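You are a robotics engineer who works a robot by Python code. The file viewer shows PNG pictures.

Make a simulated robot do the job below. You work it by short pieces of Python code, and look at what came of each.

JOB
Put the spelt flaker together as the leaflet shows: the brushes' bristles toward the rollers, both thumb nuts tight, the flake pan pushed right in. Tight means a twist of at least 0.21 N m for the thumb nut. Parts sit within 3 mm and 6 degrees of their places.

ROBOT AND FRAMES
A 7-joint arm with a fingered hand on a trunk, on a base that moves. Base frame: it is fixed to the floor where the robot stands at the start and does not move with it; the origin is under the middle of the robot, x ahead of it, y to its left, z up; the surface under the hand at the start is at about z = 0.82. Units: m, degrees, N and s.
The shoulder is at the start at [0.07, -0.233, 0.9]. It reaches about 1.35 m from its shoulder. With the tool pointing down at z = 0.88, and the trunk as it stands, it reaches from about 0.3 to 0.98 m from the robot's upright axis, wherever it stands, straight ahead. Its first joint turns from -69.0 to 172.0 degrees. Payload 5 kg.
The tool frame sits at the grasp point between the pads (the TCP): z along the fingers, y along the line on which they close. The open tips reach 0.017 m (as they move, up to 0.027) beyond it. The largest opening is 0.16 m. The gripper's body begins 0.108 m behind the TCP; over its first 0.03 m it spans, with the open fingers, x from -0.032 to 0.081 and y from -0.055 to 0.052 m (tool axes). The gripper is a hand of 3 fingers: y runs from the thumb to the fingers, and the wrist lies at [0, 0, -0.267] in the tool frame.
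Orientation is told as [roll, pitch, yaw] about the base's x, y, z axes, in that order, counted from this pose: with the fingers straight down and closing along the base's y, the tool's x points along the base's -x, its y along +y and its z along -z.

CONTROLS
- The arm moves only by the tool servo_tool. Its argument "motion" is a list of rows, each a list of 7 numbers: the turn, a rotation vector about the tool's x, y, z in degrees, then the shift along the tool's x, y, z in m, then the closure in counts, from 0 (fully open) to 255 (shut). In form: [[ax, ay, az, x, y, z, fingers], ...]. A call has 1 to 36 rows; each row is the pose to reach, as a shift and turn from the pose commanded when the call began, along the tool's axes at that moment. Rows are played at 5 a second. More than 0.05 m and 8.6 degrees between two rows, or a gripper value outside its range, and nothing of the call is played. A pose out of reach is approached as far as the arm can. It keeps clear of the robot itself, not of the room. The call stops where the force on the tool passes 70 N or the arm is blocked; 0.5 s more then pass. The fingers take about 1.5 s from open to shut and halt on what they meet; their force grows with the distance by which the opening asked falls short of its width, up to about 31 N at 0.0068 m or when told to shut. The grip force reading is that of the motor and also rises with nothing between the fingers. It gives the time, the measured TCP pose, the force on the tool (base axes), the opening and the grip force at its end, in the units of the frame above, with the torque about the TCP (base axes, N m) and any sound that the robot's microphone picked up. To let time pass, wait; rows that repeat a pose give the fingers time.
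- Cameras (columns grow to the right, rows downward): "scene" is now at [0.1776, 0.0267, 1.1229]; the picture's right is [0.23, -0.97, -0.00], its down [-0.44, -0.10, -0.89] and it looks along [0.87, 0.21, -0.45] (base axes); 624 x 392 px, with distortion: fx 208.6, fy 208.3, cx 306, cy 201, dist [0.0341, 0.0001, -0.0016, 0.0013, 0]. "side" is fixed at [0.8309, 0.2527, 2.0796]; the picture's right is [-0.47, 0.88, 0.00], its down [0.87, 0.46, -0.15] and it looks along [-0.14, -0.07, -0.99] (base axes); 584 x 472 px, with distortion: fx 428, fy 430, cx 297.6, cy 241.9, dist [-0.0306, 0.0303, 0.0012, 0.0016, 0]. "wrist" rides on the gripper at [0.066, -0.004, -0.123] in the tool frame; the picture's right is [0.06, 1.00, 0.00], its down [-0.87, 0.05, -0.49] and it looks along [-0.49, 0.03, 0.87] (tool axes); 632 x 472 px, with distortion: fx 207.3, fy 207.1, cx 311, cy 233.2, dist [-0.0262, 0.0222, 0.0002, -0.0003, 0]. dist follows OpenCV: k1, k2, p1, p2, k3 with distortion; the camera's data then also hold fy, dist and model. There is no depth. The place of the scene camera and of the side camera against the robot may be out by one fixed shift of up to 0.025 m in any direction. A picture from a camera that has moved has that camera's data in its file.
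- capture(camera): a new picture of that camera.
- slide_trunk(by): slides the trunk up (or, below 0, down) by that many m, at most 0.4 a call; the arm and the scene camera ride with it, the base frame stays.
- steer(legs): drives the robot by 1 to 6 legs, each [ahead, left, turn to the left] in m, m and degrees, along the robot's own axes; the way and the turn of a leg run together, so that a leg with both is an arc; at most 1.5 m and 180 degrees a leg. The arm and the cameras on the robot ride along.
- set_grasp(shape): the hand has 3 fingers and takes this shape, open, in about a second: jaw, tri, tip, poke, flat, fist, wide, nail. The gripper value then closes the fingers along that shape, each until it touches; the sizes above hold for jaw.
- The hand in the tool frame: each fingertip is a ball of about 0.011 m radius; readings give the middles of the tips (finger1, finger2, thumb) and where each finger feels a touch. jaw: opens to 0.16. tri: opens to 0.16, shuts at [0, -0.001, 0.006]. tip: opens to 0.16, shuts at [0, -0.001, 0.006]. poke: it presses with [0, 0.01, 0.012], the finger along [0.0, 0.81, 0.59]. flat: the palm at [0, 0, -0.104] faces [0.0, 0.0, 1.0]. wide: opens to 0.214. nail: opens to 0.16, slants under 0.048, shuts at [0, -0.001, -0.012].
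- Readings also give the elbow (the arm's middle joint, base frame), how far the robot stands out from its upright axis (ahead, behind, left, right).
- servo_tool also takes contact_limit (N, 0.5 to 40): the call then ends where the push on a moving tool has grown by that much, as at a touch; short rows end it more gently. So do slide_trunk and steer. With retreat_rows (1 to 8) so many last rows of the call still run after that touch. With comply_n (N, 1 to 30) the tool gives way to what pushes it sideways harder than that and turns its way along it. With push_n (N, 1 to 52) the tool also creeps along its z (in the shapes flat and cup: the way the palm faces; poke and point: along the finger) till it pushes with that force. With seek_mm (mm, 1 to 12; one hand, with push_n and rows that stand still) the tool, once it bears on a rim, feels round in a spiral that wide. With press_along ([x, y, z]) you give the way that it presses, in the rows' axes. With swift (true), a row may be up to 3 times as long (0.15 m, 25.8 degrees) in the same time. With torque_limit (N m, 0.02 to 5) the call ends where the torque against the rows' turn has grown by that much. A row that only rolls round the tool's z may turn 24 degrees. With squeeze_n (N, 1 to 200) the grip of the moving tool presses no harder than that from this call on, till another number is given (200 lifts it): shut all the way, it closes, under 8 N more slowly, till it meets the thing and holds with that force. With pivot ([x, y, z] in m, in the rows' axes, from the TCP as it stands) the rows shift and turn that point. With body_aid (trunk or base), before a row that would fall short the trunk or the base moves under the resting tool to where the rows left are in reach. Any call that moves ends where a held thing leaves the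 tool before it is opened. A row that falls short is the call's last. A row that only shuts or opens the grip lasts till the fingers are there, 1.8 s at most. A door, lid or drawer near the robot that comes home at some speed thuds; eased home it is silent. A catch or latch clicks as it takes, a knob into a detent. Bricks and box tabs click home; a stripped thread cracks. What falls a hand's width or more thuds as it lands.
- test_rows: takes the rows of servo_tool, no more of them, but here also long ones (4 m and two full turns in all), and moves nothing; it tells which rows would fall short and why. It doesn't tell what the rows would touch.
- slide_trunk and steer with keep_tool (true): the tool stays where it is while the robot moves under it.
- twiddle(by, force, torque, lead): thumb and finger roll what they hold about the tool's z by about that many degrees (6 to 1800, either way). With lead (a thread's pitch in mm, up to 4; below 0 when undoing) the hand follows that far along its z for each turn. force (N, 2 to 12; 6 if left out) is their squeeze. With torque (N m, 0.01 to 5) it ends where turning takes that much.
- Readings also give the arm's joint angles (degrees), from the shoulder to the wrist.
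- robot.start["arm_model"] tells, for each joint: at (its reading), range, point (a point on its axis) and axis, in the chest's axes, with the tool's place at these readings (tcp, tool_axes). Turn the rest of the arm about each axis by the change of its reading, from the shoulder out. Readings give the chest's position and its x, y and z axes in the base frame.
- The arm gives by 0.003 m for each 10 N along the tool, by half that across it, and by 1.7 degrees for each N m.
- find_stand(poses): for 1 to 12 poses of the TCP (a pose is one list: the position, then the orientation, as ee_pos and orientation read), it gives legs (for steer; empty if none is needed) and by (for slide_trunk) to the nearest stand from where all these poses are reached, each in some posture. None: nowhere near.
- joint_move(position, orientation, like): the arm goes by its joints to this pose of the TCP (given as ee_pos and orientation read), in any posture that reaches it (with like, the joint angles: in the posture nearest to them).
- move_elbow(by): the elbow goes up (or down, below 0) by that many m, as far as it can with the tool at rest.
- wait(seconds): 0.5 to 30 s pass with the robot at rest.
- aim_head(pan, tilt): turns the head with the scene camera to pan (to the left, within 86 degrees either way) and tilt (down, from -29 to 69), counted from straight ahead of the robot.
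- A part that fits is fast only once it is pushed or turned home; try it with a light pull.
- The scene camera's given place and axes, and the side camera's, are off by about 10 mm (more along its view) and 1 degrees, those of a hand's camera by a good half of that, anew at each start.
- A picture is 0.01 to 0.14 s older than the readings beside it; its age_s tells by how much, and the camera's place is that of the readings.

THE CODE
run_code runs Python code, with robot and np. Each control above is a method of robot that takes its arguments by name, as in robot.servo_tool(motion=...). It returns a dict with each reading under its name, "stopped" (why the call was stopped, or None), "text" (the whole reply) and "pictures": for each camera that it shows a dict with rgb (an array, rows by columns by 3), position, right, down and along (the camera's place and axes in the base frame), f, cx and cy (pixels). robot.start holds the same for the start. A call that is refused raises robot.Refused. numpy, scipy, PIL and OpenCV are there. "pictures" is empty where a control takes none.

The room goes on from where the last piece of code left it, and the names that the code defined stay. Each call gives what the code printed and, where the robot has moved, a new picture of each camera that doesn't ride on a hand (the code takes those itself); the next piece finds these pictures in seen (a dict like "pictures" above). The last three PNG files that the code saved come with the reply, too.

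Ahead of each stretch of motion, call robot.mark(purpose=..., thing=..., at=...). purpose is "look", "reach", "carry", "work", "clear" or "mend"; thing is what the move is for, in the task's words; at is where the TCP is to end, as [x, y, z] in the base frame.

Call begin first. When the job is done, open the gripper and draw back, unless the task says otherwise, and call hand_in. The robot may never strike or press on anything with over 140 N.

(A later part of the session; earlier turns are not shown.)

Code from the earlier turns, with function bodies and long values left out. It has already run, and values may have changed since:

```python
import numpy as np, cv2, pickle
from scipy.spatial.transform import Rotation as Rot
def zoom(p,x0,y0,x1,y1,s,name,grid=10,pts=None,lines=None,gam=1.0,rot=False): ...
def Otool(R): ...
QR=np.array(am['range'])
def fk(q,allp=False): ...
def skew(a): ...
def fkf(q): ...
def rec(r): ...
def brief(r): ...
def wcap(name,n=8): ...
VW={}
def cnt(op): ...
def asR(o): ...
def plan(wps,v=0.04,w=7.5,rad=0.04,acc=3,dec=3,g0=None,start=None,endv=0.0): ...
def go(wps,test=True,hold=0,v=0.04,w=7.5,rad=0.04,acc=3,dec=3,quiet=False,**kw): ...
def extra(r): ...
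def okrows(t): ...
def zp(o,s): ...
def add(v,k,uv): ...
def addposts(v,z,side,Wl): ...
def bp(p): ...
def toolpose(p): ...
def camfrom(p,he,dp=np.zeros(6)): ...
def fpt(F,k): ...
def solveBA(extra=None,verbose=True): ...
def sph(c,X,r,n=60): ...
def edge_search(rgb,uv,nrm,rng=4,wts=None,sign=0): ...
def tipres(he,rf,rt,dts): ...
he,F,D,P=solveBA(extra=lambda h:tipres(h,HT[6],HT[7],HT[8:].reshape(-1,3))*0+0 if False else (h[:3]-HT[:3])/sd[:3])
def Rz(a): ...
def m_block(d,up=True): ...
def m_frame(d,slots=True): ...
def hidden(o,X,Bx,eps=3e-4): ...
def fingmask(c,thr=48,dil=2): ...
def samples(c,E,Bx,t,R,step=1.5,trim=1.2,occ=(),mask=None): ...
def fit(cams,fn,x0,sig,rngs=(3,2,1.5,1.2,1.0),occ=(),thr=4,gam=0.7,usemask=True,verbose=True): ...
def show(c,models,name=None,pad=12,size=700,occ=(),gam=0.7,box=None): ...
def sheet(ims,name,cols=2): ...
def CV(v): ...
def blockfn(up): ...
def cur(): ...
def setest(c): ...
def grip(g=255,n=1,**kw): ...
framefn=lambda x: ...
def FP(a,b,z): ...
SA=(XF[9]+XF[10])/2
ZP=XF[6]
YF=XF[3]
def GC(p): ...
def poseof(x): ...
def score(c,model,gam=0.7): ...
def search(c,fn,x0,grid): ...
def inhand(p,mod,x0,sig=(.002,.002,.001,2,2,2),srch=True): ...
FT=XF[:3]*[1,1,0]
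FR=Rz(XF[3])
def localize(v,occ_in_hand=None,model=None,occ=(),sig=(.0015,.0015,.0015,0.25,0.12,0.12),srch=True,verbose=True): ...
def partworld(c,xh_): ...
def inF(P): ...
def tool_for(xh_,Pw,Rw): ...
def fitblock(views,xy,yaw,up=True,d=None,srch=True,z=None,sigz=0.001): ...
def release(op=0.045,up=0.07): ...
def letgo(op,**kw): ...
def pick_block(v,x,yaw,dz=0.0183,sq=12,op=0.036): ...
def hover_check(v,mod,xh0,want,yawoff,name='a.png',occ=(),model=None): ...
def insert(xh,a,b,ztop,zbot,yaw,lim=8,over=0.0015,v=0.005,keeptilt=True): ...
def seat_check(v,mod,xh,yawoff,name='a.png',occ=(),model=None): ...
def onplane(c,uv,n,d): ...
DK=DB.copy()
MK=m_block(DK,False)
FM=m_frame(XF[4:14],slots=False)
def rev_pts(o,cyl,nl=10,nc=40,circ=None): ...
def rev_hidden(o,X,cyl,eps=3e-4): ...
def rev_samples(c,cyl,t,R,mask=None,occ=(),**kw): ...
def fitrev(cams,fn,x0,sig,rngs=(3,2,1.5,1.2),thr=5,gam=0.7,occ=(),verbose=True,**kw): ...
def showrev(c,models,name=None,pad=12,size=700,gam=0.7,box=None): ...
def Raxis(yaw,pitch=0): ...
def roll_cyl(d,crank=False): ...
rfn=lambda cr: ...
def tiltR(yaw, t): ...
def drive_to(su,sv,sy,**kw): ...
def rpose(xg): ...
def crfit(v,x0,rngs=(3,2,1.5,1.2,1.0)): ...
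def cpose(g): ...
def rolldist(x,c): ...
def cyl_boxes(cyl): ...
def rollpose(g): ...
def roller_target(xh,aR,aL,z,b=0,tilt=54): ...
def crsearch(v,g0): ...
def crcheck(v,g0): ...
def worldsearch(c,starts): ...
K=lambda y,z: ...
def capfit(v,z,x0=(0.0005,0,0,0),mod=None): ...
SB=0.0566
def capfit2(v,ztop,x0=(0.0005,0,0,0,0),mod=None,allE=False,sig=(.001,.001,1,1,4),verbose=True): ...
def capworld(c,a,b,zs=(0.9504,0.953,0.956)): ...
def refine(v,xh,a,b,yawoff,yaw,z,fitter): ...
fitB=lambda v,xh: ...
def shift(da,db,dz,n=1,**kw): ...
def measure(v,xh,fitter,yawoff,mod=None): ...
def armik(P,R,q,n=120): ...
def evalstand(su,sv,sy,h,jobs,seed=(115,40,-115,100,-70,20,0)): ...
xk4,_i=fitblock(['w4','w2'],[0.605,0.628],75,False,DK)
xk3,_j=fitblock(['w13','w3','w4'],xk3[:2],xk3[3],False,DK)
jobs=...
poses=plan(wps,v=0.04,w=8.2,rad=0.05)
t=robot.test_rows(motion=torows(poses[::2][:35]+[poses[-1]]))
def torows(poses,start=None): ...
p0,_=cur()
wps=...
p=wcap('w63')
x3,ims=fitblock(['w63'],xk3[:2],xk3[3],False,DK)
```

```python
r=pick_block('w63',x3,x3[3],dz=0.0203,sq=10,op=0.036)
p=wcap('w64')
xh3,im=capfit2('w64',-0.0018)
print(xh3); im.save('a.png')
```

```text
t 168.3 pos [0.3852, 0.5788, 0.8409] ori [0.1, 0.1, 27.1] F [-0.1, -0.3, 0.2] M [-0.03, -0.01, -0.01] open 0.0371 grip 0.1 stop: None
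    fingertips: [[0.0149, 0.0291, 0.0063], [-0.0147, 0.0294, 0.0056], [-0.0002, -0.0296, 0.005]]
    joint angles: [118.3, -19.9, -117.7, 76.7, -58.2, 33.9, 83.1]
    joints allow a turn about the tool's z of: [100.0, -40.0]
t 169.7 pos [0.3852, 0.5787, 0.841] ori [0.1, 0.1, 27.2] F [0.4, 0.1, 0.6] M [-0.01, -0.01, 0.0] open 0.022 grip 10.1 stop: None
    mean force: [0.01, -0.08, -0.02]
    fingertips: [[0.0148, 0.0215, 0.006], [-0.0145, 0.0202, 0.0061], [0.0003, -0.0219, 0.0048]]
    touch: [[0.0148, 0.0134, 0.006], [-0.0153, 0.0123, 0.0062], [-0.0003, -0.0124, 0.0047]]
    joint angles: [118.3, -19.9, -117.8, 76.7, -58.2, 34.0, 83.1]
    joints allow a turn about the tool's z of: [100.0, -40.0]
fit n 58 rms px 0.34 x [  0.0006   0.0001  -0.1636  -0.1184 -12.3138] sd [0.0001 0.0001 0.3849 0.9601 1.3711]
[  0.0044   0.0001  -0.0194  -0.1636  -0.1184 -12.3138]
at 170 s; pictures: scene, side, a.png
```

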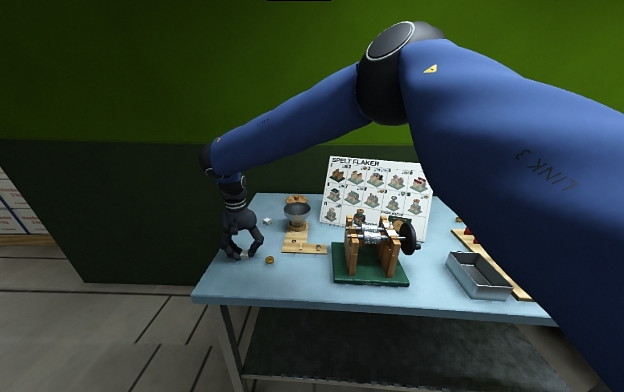

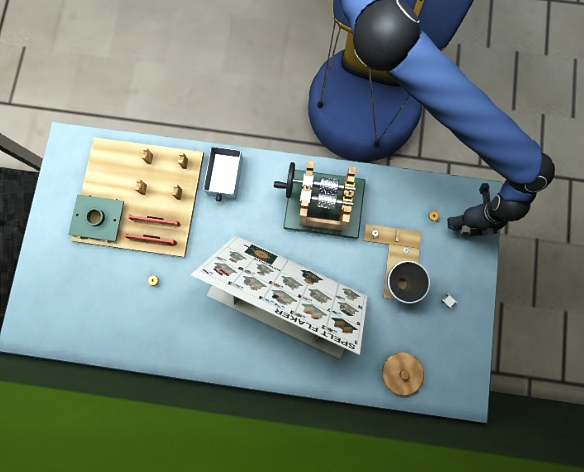

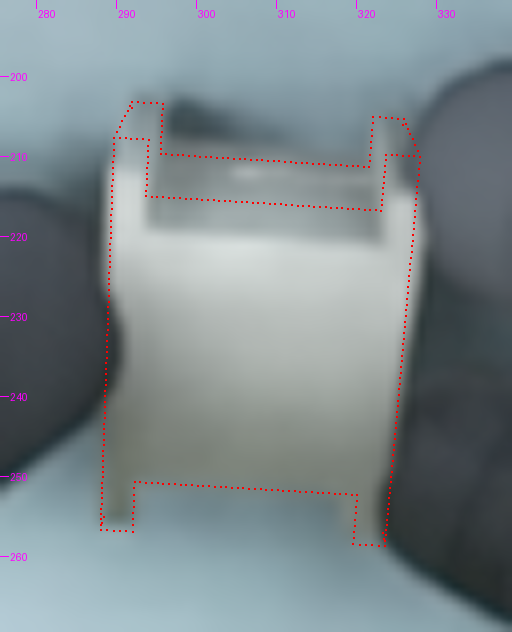

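```python
g=GC(VW['w64']); ims=[]
for x0 in [(0.004,0,0,0,0),(0.002,0,0,0,0)]:
    xx,im=capfit2('w64',-0.0012,x0=x0,sig=(.002,.001,1,1,1)); print(xx); ims.append(im)
xx,im=inhand(VW['w64'],MK,np.array([0.003,0,-0.0193,0,0,0]),sig=(.002,.002,.001,2,1,1)); ims.append(im)
sheet(ims,'a.png',3)
```

```text
fit n 45 rms px 0.15 x [ 0.0062  0.     -0.861  -0.1617 -0.2255] sd [0.0001 0.0001 0.505  0.9093 0.6791]
[ 0.0063 -0.0001 -0.0192 -0.861  -0.1617 -0.2255]
fit n 56 rms px 0.16 x [ 0.0022  0.     -0.7828 -0.1467  0.6324] sd [0.0001 0.0001 0.362  0.8461 0.6066]
[ 0.002  -0.     -0.0192 -0.7828 -0.1467  0.6324]
fit n 74 rms px 0.25 x [ 0.003   0.     -0.0203 -1.0539  0.1601 -0.366 ] sd [0.0004 0.0002 0.0007 0.3293 0.6483 0.5065]
at 170 s; pictures: a.png
```

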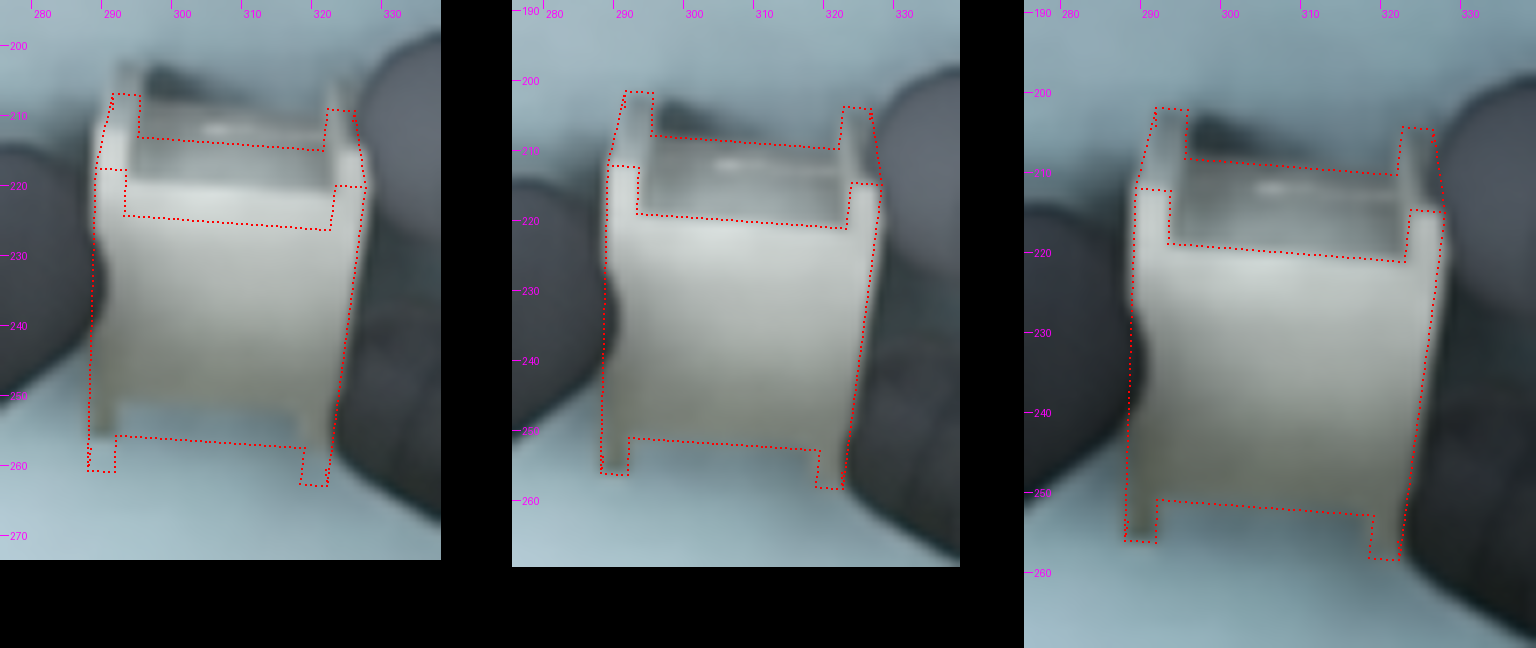

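```python
xh3=np.array([0.0025,0,-0.0198,-0.9,0,0])
tp,tR=tool_for(xh3,FP(-SA,SB,ZP+0.005),Rz(200))
print(tp,Otool(tR))
robot.mark(purpose='carry',thing='third white cap',at=[float(tp[0]),float(tp[1]),0.979])
p0,_=cur()
wps=[(p0+[0,0,0.04],28),([0.41,0.48,1.0],65),([0.455,0.32,1.05],150),(tp+[0,0,0.045],198),(tp,tR)]
r=go(wps,v=0.04,w=7.8,rad=0.04,dec=5)
def fk3(v,xh): 
    t,R=poseof(xh); top_=t+R@np.array([0,0,0.018])
    return capfit2(v,-0.0018,x0=(top_[0],top_[1],xh[3],xh[4],xh[5]),sig=(.001,.001,1,1,2))
xh3,im,c,pos=measure('w65',xh3,fk3,-200+YF)
sheet([im,show(c,[(*FM,FT,FR)],size=800)],'a.png')
```

```text
[0.481  0.23   0.9932] [   0.     0.  -159.1]
t 176.3 pos [0.4806, 0.2311, 0.9942] ori [-0.2, 0.1, -159.2] F [0.5, 0.6, -0.6] M [-0.05, 0.01, -0.01] open 0.0215 grip 10.0 stop: None
    fingertips: [[0.0148, 0.0215, 0.006], [-0.0152, 0.0199, 0.0073], [0.0003, -0.0219, 0.0048]]
    touch: [[0.0149, 0.012, 0.0054], [-0.0152, 0.0123, 0.0064], [-0.0006, -0.0128, 0.004]]
    joint angles: [138.5, 10.7, -129.5, 105.3, -50.3, 38.5, -98.8]
    joints allow a turn about the tool's z of: [280.0, -80.0]
fit n 74 rms px 0.32 x [ 0.0032 -0.     -1.4178 -0.     -1.3241] sd [0.0001 0.0001 0.3015 0.8423 0.6367]
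part in frame [-0.0202  0.0582  0.9734] [ 0.2318  1.2052 -0.7528]
at 176 s; pictures: scene, side, a.png
```

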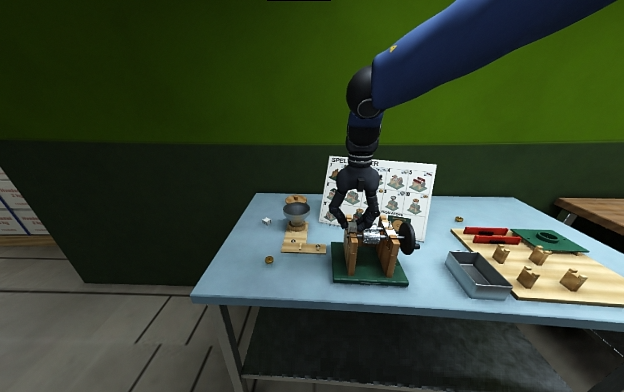

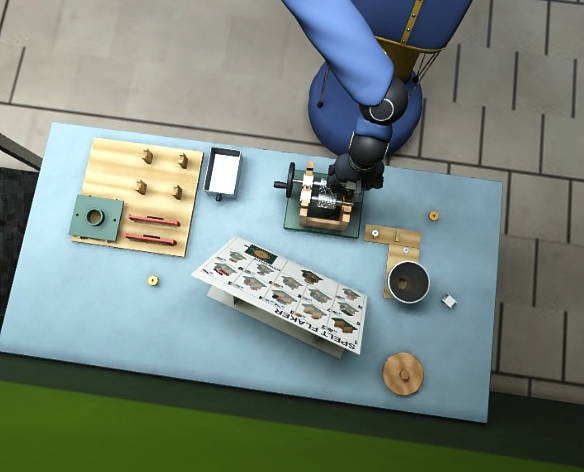

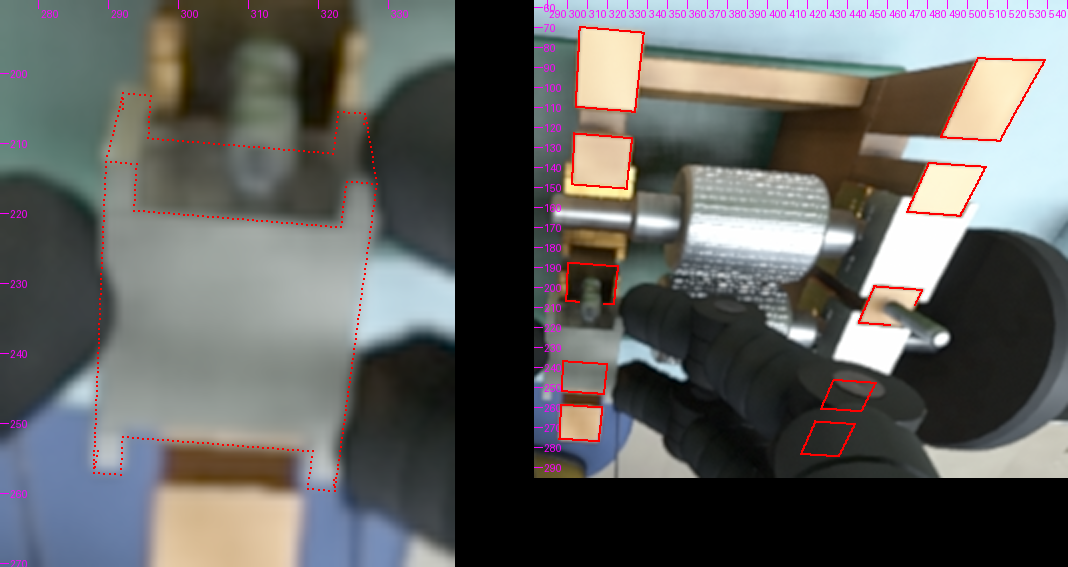

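```python
_,Rc=cur(); d=Rc.T@(FR@np.array([-0.0004,-0.0017,-0.0015]))
r=rec(robot.servo_tool(motion=[[0,0,-0.35,*(d/2),255],[0,0,-0.7,*d,255]])); brief(r)
xh3,im,c,pos=measure('w66',xh3,fk3,-200+YF)
sheet([im,show(c,[(*FM,FT,FR)],size=800)],'a.png')
```

```text
t 177.1 pos [0.4804, 0.2279, 0.9905] ori [-0.4, 0.1, -158.6] F [0.4, 0.2, 0.3] M [0.01, -0.03, 0.0] open 0.0217 grip 10.1 stop: None
fit n 47 rms px 0.29 x [ 0.0031 -0.0001 -1.6261 -0.181   0.2141] sd [0.0001 0.0001 0.3676 0.8688 0.8732]
part in frame [-0.0199  0.056   0.9703] [ 0.4429 -0.3505 -0.4074]
at 177 s; pictures: scene, side, a.png
```

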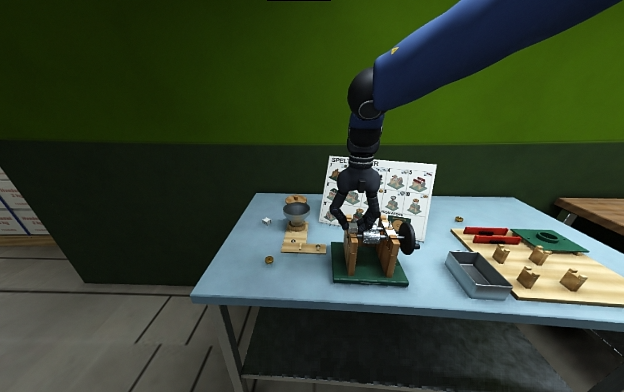

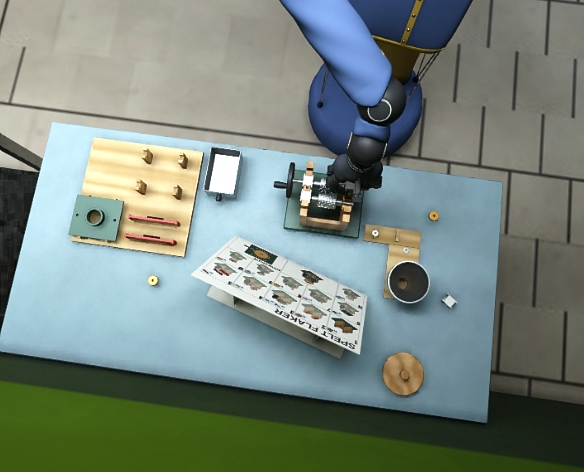

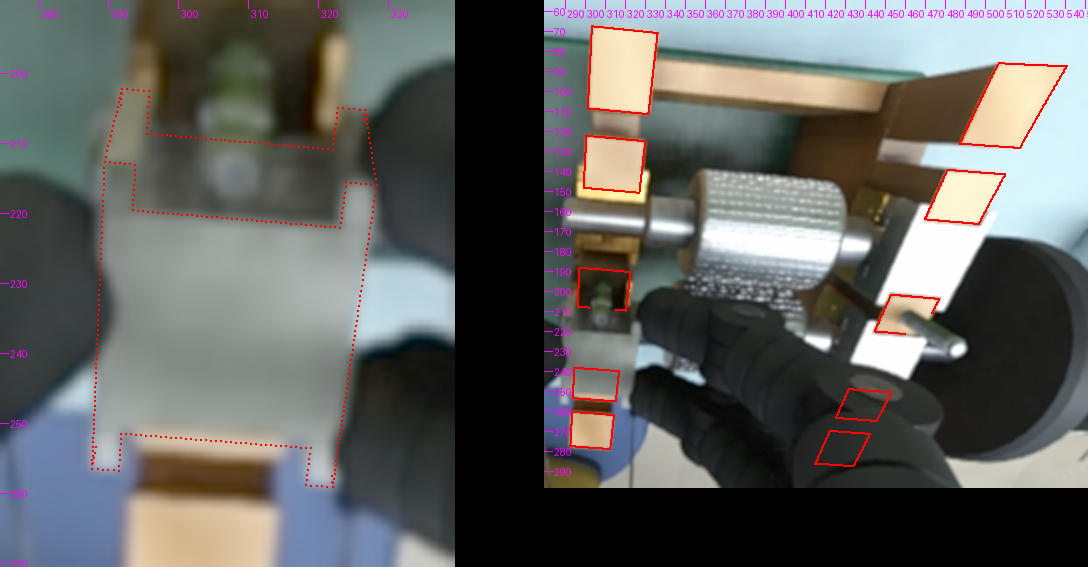

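```python
_,Rc=cur()
rows=[[0,0,0,*(Rc.T@(FR@np.array([-0.0005,0.0002,-dz]))),255] for dz in [0.0004,0.0014,0.003,0.005,0.0075,0.0100]]
r=rec(robot.servo_tool(motion=[[float(q) for q in w] for w in rows],contact_limit=2.5)); brief(r); print(FR.T@r['ft_force'])
xh3,im,c,pos=measure('w67',xh3,fk3,-200+YF)
sheet([im,show(c,[(*FM,FT,FR)],size=800)],'a.png')
```

```text
t 178.7 pos [0.4811, 0.2285, 0.9812] ori [-0.4, 0.1, -158.6] F [-1.8, 1.0, -0.1] M [0.03, 0.0, 0.01] open 0.0217 grip 9.8 stop: None
[-1.3495  1.5553 -0.1   ]
fit n 58 rms px 0.27 x [ 0.0029 -0.0004 -1.4383 -0.2242  0.6927] sd [0.0001 0.0001 0.3744 0.8426 0.609 ]
part in frame [-0.0197  0.0559  0.9614] [ 0.4646 -0.8283 -0.326 ]
at 179 s; pictures: scene, side, a.png
```

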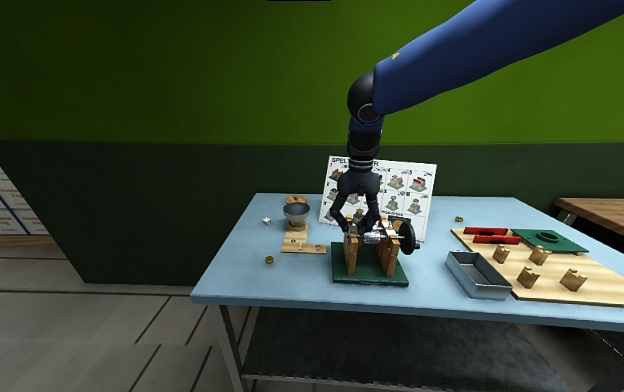

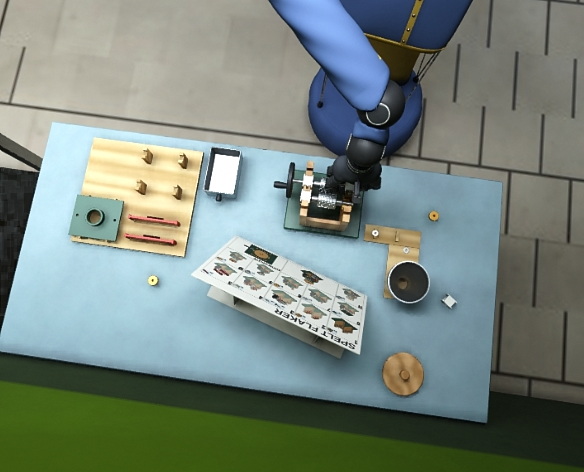

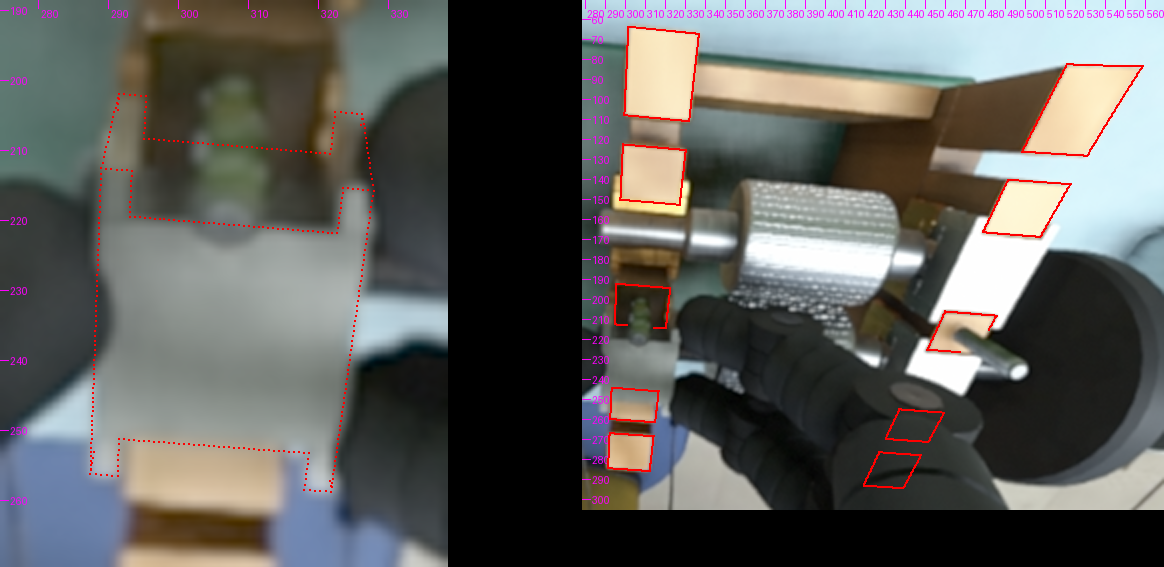

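```python
r=shift(-0.0003,0.0003,-0.003,n=2,contact_limit=4)
r=letgo(0.028)
p=wcap('w68'); c,oc=localize('w68',verbose=False)
x,m=capworld(c,-SA,SB); show(c,[m,(*FM,FT,FR)],'a.png',box=(270,170,350,290),size=800)
```

```text
t 179.4 pos [0.4808, 0.2282, 0.9785] ori [-0.4, 0.1, -158.6] F [-1.1, 1.1, 0.8] M [0.01, 0.03, 0.03] open 0.0218 grip 10.2 stop: None
   F in frame [-0.6575  1.4098  0.8   ]
t 180.5 pos [0.4806, 0.2281, 0.9787] ori [-0.3, 0.1, -158.6] F [-0.6, 1.6, 0.4] M [-0.02, 0.0, -0.01] open 0.0269 grip 0.0 stop: None
cap at [-0.0216  0.0567  0.9486 -0.9711] top - post top -0.0017
at 181 s; pictures: scene, side, a.png
```

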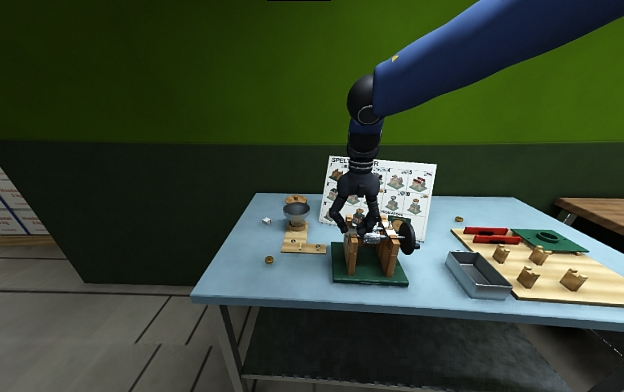

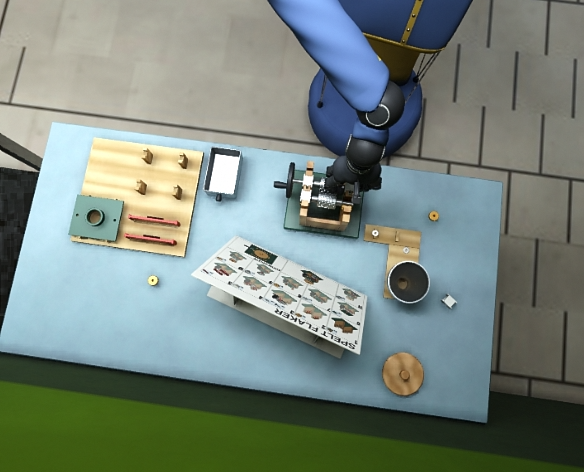

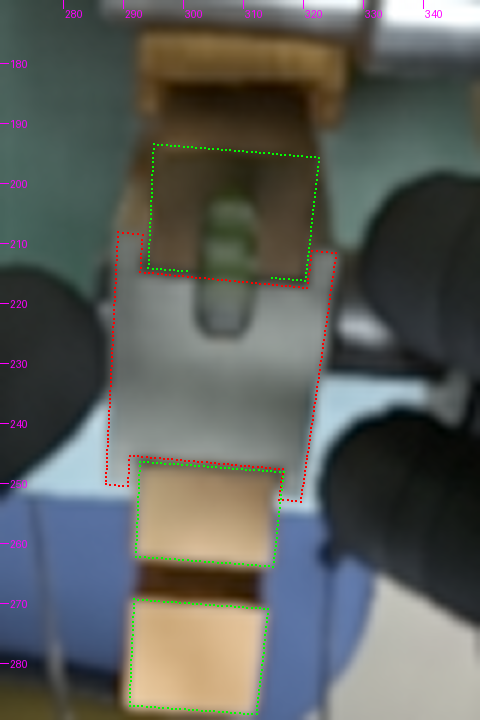

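```python
p0,_=cur()
robot.mark(purpose='clear',thing='third white cap',at=[float(p0[0]),float(p0[1]),float(p0[2]+0.15)])
r=rec(robot.slide_trunk(by=0.15)); brief(r); extra(r)
robot.mark(purpose='reach',thing='fourth white cap',at=[0.6026,0.6256,0.842])
r=drive_to(0.02,0.2,11)
print(r['text'])
p=wcap('w69'); zoom(p,0,0,632,472,2,'a.png',grid=50,gam=0.7)
```

```text
t 182.9 pos [0.4815, 0.2271, 1.1256] ori [-0.4, 0.1, -158.6] F [-0.4, -0.5, 0.5] M [0.03, 0.03, 0.01] open 0.0287 grip 0.1 stop: None
    fingertips: [[0.0147, 0.0246, 0.0063], [-0.0152, 0.0237, 0.0076], [0.0001, -0.0259, 0.0053]]
    joint angles: [135.7, 12.2, -127.1, 105.8, -53.3, 36.0, -100.2]
t 184.8 pos [0.6415, 0.3478, 1.1298] ori [-0.3, 0.3, -158.1] F [-0.5, -0.2, 0.1] M [-0.01, 0.0, 0.0] open 0.0287 grip 0.1 stop: None
    fingertips: [[0.0147, 0.0246, 0.0063], [-0.0152, 0.0237, 0.0076], [0.0001, -0.0259, 0.0053]]
    joint angles: [135.9, 12.3, -127.1, 106.0, -53.3, 36.0, -100.1]
[-0.0531, 0.1959, 11.3]
time_s: 184.8
ee_pos: [0.6415, 0.3478, 1.1298]
orientation: [-0.3, 0.3, -158.1]
ft_force: [-0.5, -0.2, 0.1]
moment: [-0.01, 0.0, 0.0]
opening: 0.0287
grip_force: 0.1
shape: tri
fingertips: [[0.0147, 0.0246, 0.0063], [-0.0152, 0.0237, 0.0076], [0.0001, -0.0259, 0.0053]]
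joint angles: [135.9, 12.3, -127.1, 106.0, -53.3, 36.0, -100.1]
elbow: [0.4726, -0.0329, 1.6559]
trunk travel left (down, up): [-0.663, 0.277]
robot x, y, heading: [-0.0531, 0.1959, 11.3]
stands out: [0.798, 0.28, 0.28, 0.414]
chest position: [-0.0475, 0.1916, 1.2723]
chest axes: [[0.9817, 0.1903, -0.0033], [-0.1903, 0.9817, 0.0026], [0.0038, -0.0019, 1.0]]
head pan, tilt: [13.3, 26.7]
a.png origin 0 0 scale 2 (u=x0+X/s-.5)
at 185 s; pictures: scene, side, a.png
```

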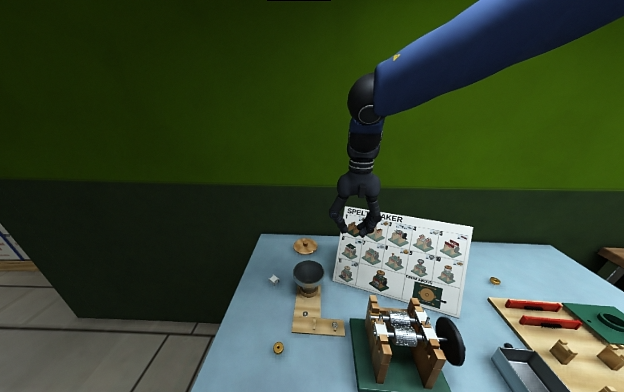

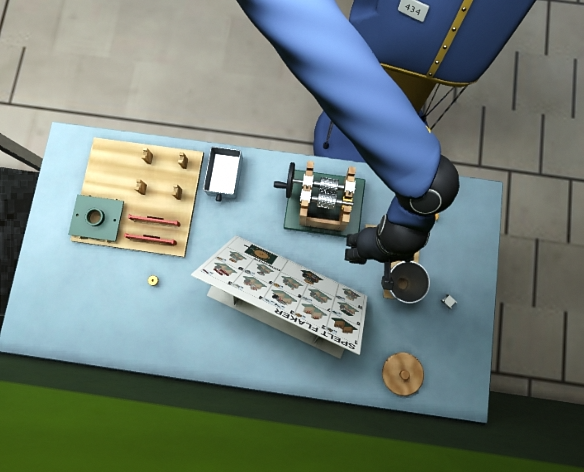

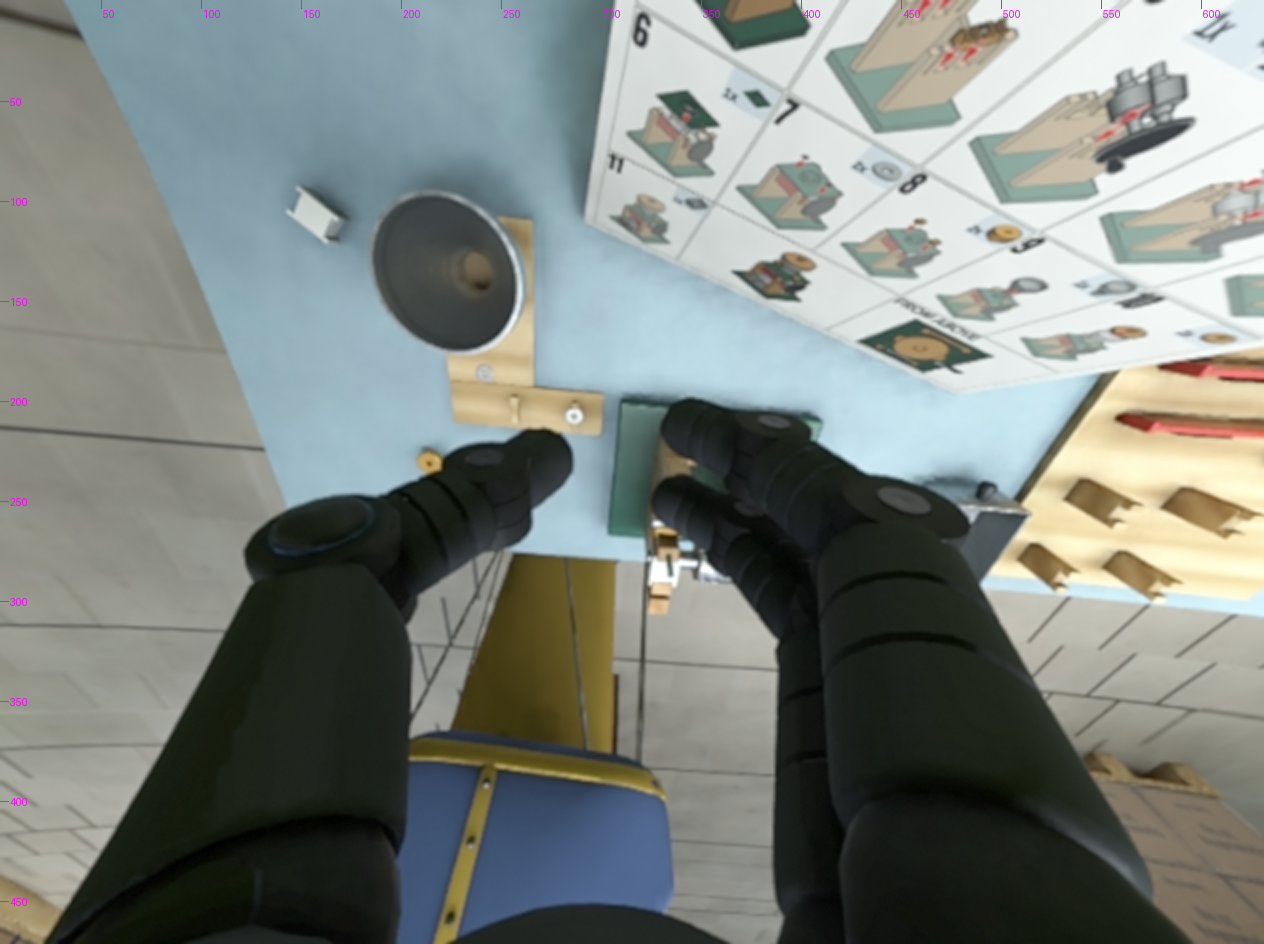

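```python
wps=[([0.61,0.60,1.03],240),([0.6026,0.6256,0.93],253),([0.6026,0.6256,0.866],253.6,cnt(0.036))]
r=go(wps,v=0.04,w=7.5,rad=0.06,dec=5)
p=wcap('w70')
x4,ims=fitblock(['w70'],xk4[:2],xk4[3],False,DK); sheet(ims,'a.png')
zoom(p,0,0,632,472,2,'b.png',grid=50,gam=0.7)
```

```text
t 188.1 pos [0.6042, 0.6274, 0.8646] ori [-0.1, -0.5, -106.4] F [-0.2, 0.1, 0.9] M [0.01, 0.03, -0.04] open 0.0355 grip 0.0 stop: None
    fingertips: [[0.0153, 0.0293, 0.006], [-0.0153, 0.0284, 0.0071], [-0.0002, -0.03, 0.005]]
    joint angles: [109.9, -15.4, -125.4, 79.4, -53.0, 25.9, -145.5]
    joints allow a turn about the tool's z of: [330.0, -40.0]
fit n 70 rms px 0.17 x [ 0.6039  0.6254  0.8223 73.854 ] sd [0.0001 0.0004 0.0007 0.3535]
b.png origin 0 0 scale 2 (u=x0+X/s-.5)
at 188 s; pictures: scene, side, a.png, b.png
```

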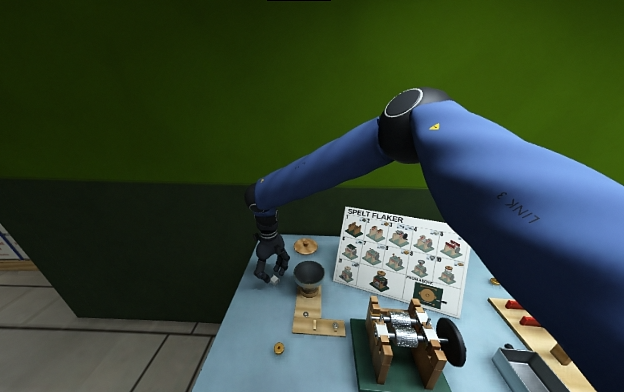

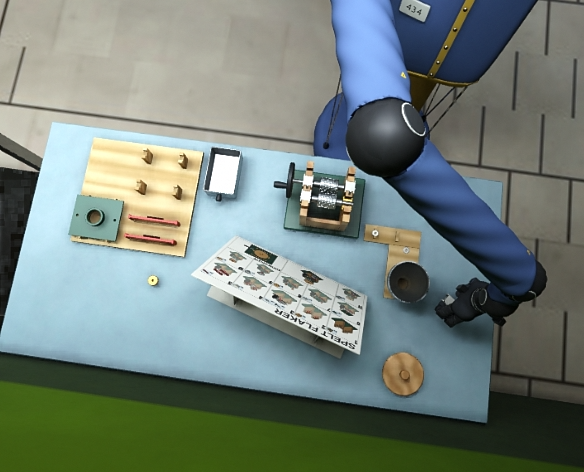

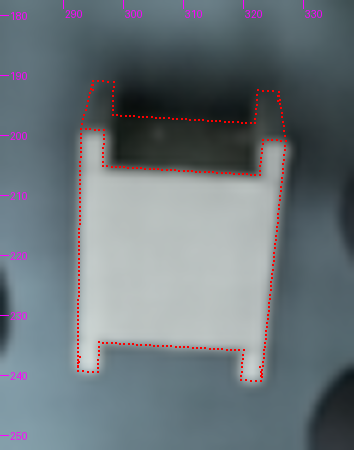

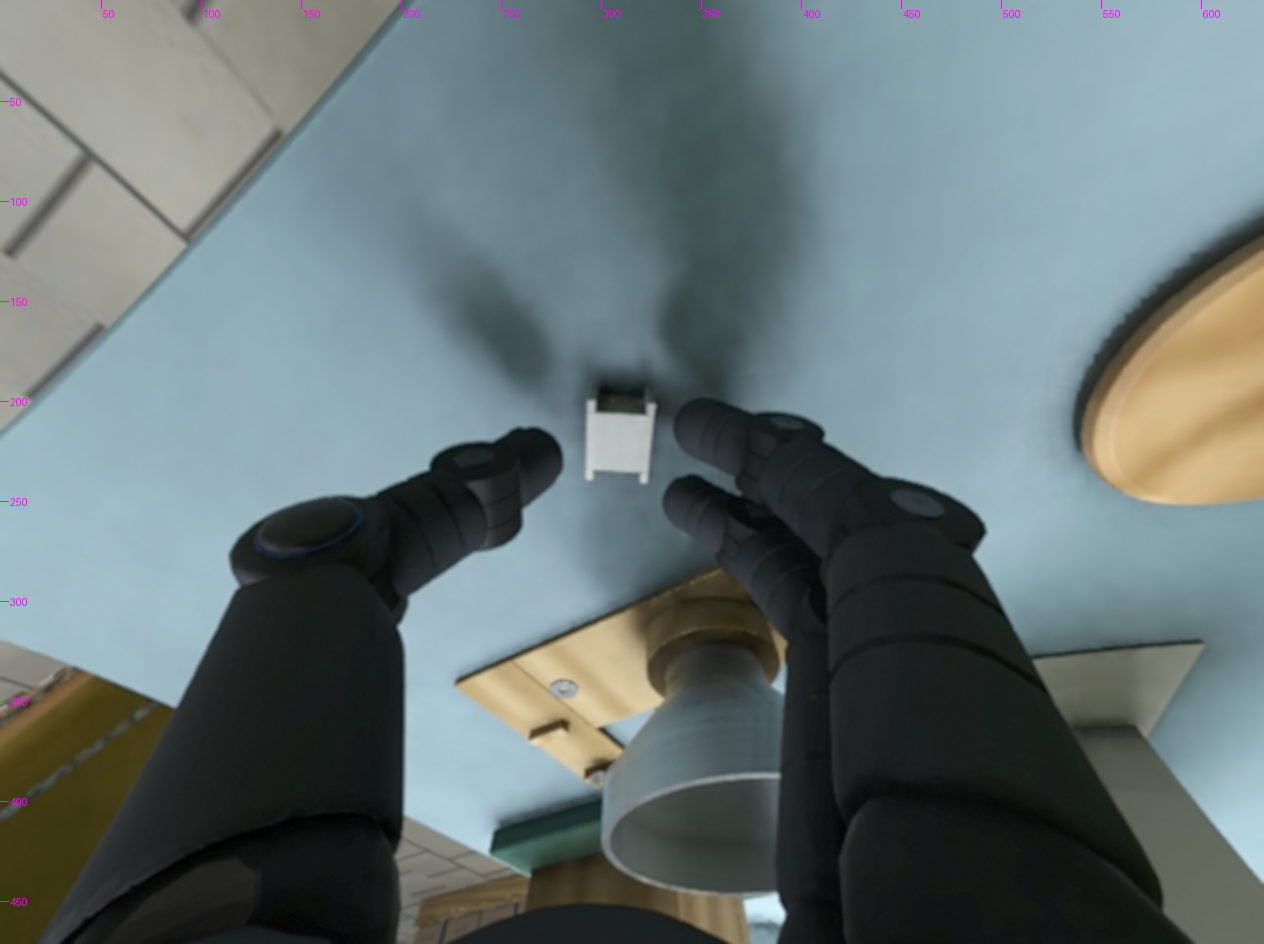

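```python
r=pick_block('w70',x4,x4[3]+180,dz=0.0203,sq=10,op=0.036)
p=wcap('w71')
xh4,im=inhand(VW['w71'],MK,np.array([0.0,0,-0.0203,0,0,0]),sig=(.002,.002,.001,2,1,1))
xx,im2=capfit2('w71',-0.002,x0=(xh4[0],xh4[1],xh4[3],0,0),sig=(.001,.001,1,1,1)); print(xx)
sheet([im,im2],'a.png')
```

```text
t 189.8 pos [0.6036, 0.6242, 0.8441] ori [-0.1, 0.2, -106.3] F [1.1, 0.0, -0.2] M [0.0, 0.03, 0.02] open 0.0358 grip 0.0 stop: None
    fingertips: [[0.0153, 0.0293, 0.006], [-0.0153, 0.0284, 0.0071], [-0.0002, -0.03, 0.005]]
    joint angles: [108.4, -15.0, -126.0, 80.0, -51.8, 23.8, -145.2]
    joints allow a turn about the tool's z of: [330.0, -40.0]
t 191.1 pos [0.6036, 0.624, 0.8438] ori [-0.1, 0.2, -106.3] F [-0.9, -0.4, 0.7] M [0.01, -0.06, 0.04] open 0.0208 grip 10.0 stop: None
    mean force: [0.06, -0.01, -0.04]
    fingertips: [[0.0152, 0.0212, 0.0051], [-0.0153, 0.0202, 0.0072], [0.0001, -0.0222, 0.0053]]
    touch: [[0.0153, 0.0128, 0.006], [-0.015, 0.012, 0.0062], [0.0004, -0.0133, 0.005]]
    joint angles: [108.4, -14.9, -126.0, 80.0, -51.8, 23.8, -145.2]
    joints allow a turn about the tool's z of: [330.0, -40.0]
fit n 36 rms px 0.20 x [-0.0015 -0.0002 -0.021  -1.5381  0.0197  0.1913] sd [0.0007 0.0003 0.001  1.0259 0.9519 1.0012]
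fit n 33 rms px 0.22 x [-0.0021 -0.0001 -1.5956  0.0547  0.3282] sd [0.0002 0.0002 0.7371 0.8929 1.0428]
[-0.0022 -0.0001 -0.02   -1.5956  0.0547  0.3282]
at 191 s; pictures: scene, side, a.png
```

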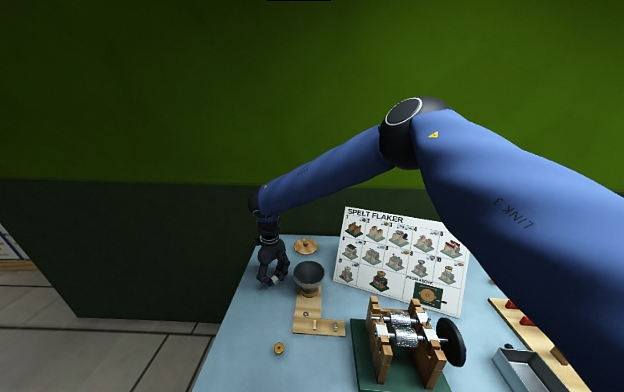

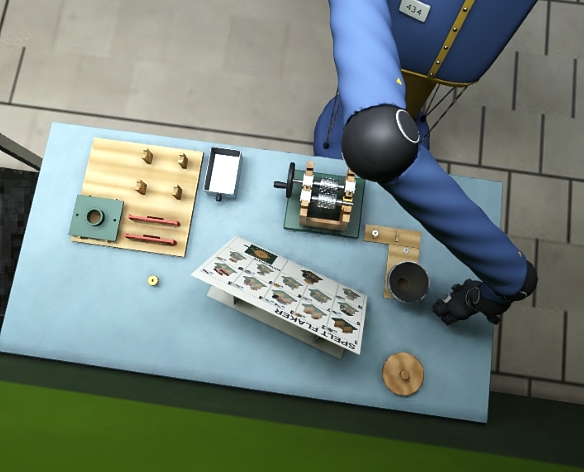

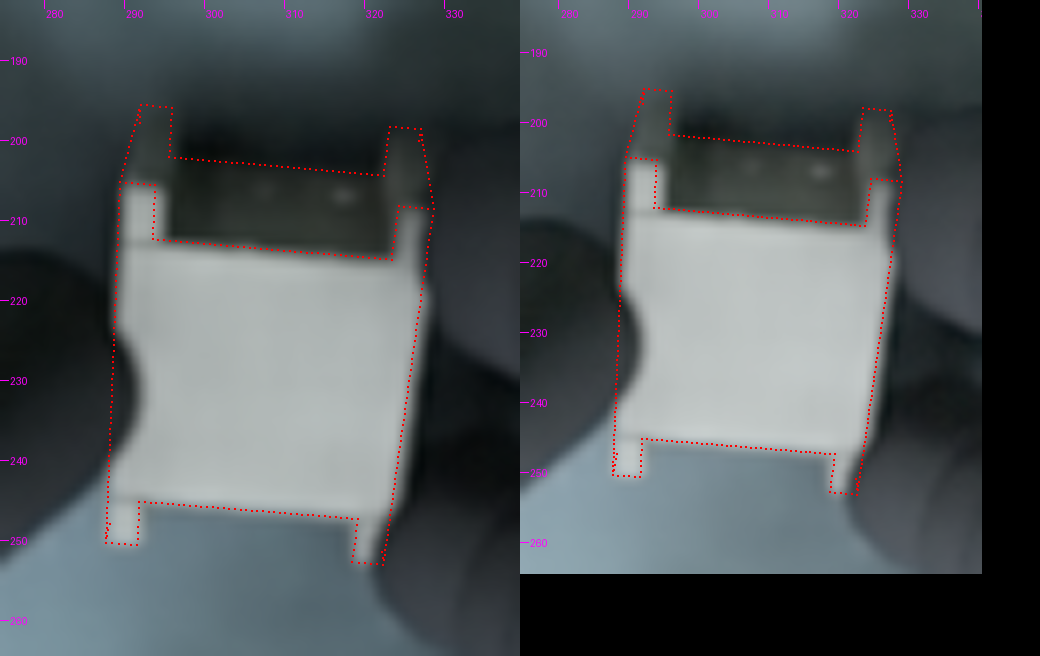

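```python
xh4=np.array([-0.0012,-0.0001,-0.0215,-1.5,0,0])
tp,tR=tool_for(xh4,FP(SA,SB,ZP+0.006),Rz(200))
print(tp,Otool(tR))
robot.mark(purpose='carry',thing='fourth white cap',at=[float(tp[0]),float(tp[1]),0.979])
p0,_=cur()
wps=[(p0+[0,0,0.07],253),([0.595,0.59,1.0],245),([0.535,0.31,1.05],207),(tp+[0,0,0.04],201.5),(tp,tR)]
r=go(wps,v=0.038,w=7.5,rad=0.04,dec=5)
def fk4(v,xh): 
    t,R=poseof(xh); top_=t+R@np.array([0,0,0.018])
    return capfit2(v,-0.0033,x0=(top_[0],top_[1],xh[3],xh[4],xh[5]),sig=(.001,.001,1,1,2))
xh4,im,c,pos=measure('w72',xh4,fk4,-200+YF); print(D['w72'])
sheet([im,show(c,[(*FM,FT,FR)],size=800)],'a.png')
```

```text
[0.5163 0.2426 0.9959] [   0.     0.  -158.5]
t 195.9 pos [0.5163, 0.2417, 0.9941] ori [-0.1, 0.3, -158.3] F [-0.3, -0.2, 0.5] M [0.04, -0.03, -0.04] open 0.02 grip 10.4 stop: None
    fingertips: [[0.0152, 0.0212, 0.0051], [-0.0156, 0.0202, 0.0062], [0.0001, -0.0222, 0.0053]]
    touch: [[0.0143, 0.0132, 0.0062], [-0.0151, 0.0127, 0.0066], [0.0002, -0.0136, 0.0055]]
    joint angles: [121.7, 26.1, -116.7, 129.4, -63.3, 14.2, -90.7]
    joints allow a turn about the tool's z of: [260.0, -80.0]
fit n 59 rms px 0.30 x [-0.0011 -0.0002 -2.2974 -0.9111  2.0902] sd [0.0001 0.0001 0.4455 1.2381 0.7152]
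part in frame [0.0236 0.0576 0.9733] [ 1.1629 -2.3978 -0.6178]
[ 0.0015  0.002  -0.0004  0.0022  0.0002 -0.0004]
at 196 s; pictures: scene, side, a.png
```

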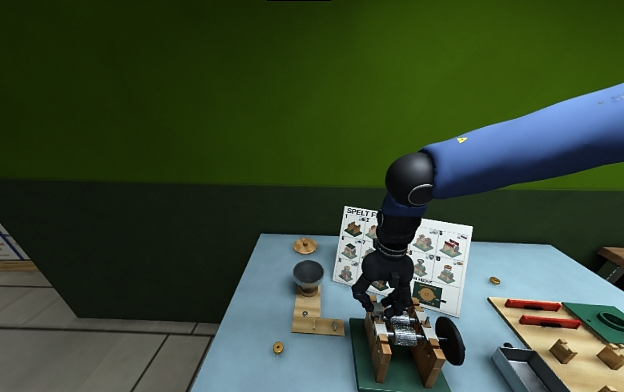

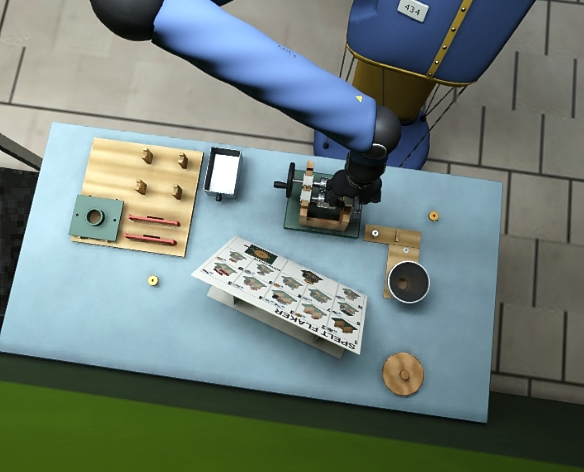

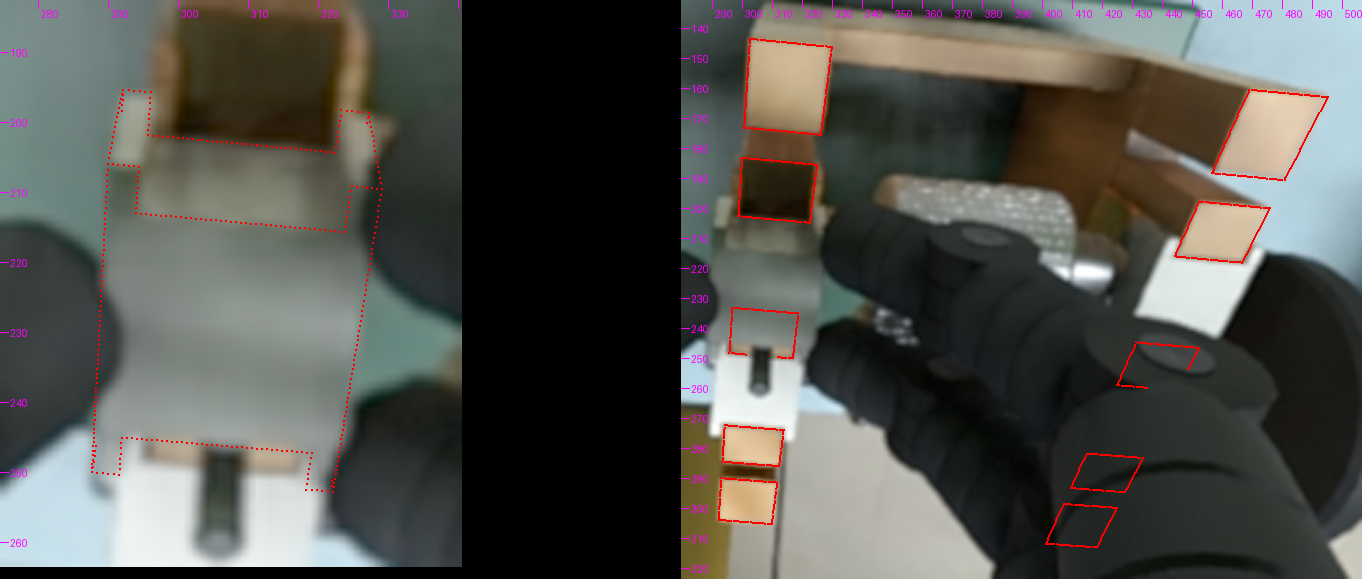

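```python
ims=[zoom(VW['w72'],278,183,340,264,9,None,gam=0.6)]
for zt,x0 in [(-0.0033,(0.0003,0,-1.5,0,0)),(-0.0033,(-0.0005,0,-1.5,0,4)),(-0.004,(0.001,0,-1.5,0,6))]:
    xx,im=capfit2('w72',zt,x0=x0,allE=True,sig=(.001,.001,1,1,4)); ims.append(im)
    t,R=partworld(CV('w72'),xx); print(xx,'frame',inF(t),np.degrees(Rot.from_matrix(FR.T@R@Rz(-180)).as_rotvec()))
sheet(ims,'a.png',2)
```

```text
None origin 278 183 scale 9 (u=x0+X/s-.5)
fit n 82 rms px 0.38 x [-0.     -0.0003 -2.2687 -1.11   -7.7715] sd [0.0001 0.0001 0.333  0.709  0.5943]
[ 0.0024 -0.0007 -0.0211 -2.2687 -1.11   -7.7715] frame [0.0194 0.0577 0.9734] [ 1.4119  7.4631 -0.5618]
fit n 98 rms px 0.32 x [-0.001  -0.0002 -2.6287 -0.6487  2.2686] sd [0.0001 0.0001 0.368  0.5232 0.4915]
[-0.0017 -0.0004 -0.0213 -2.6287 -0.6487  2.2686] frame [0.0236 0.0575 0.9733] [ 0.8938 -2.5758 -0.9469]
fit n 93 rms px 0.32 x [ 0.0004 -0.0002 -2.687  -0.8806  8.4054] sd [0.0001 0.0001 0.4224 0.5603 0.8524]
[-0.0022 -0.0004 -0.0218 -2.687  -0.8806  8.4054] frame [0.024  0.0576 0.9728] [ 1.0706 -8.7148 -1.0171]
at 196 s; pictures: a.png
```

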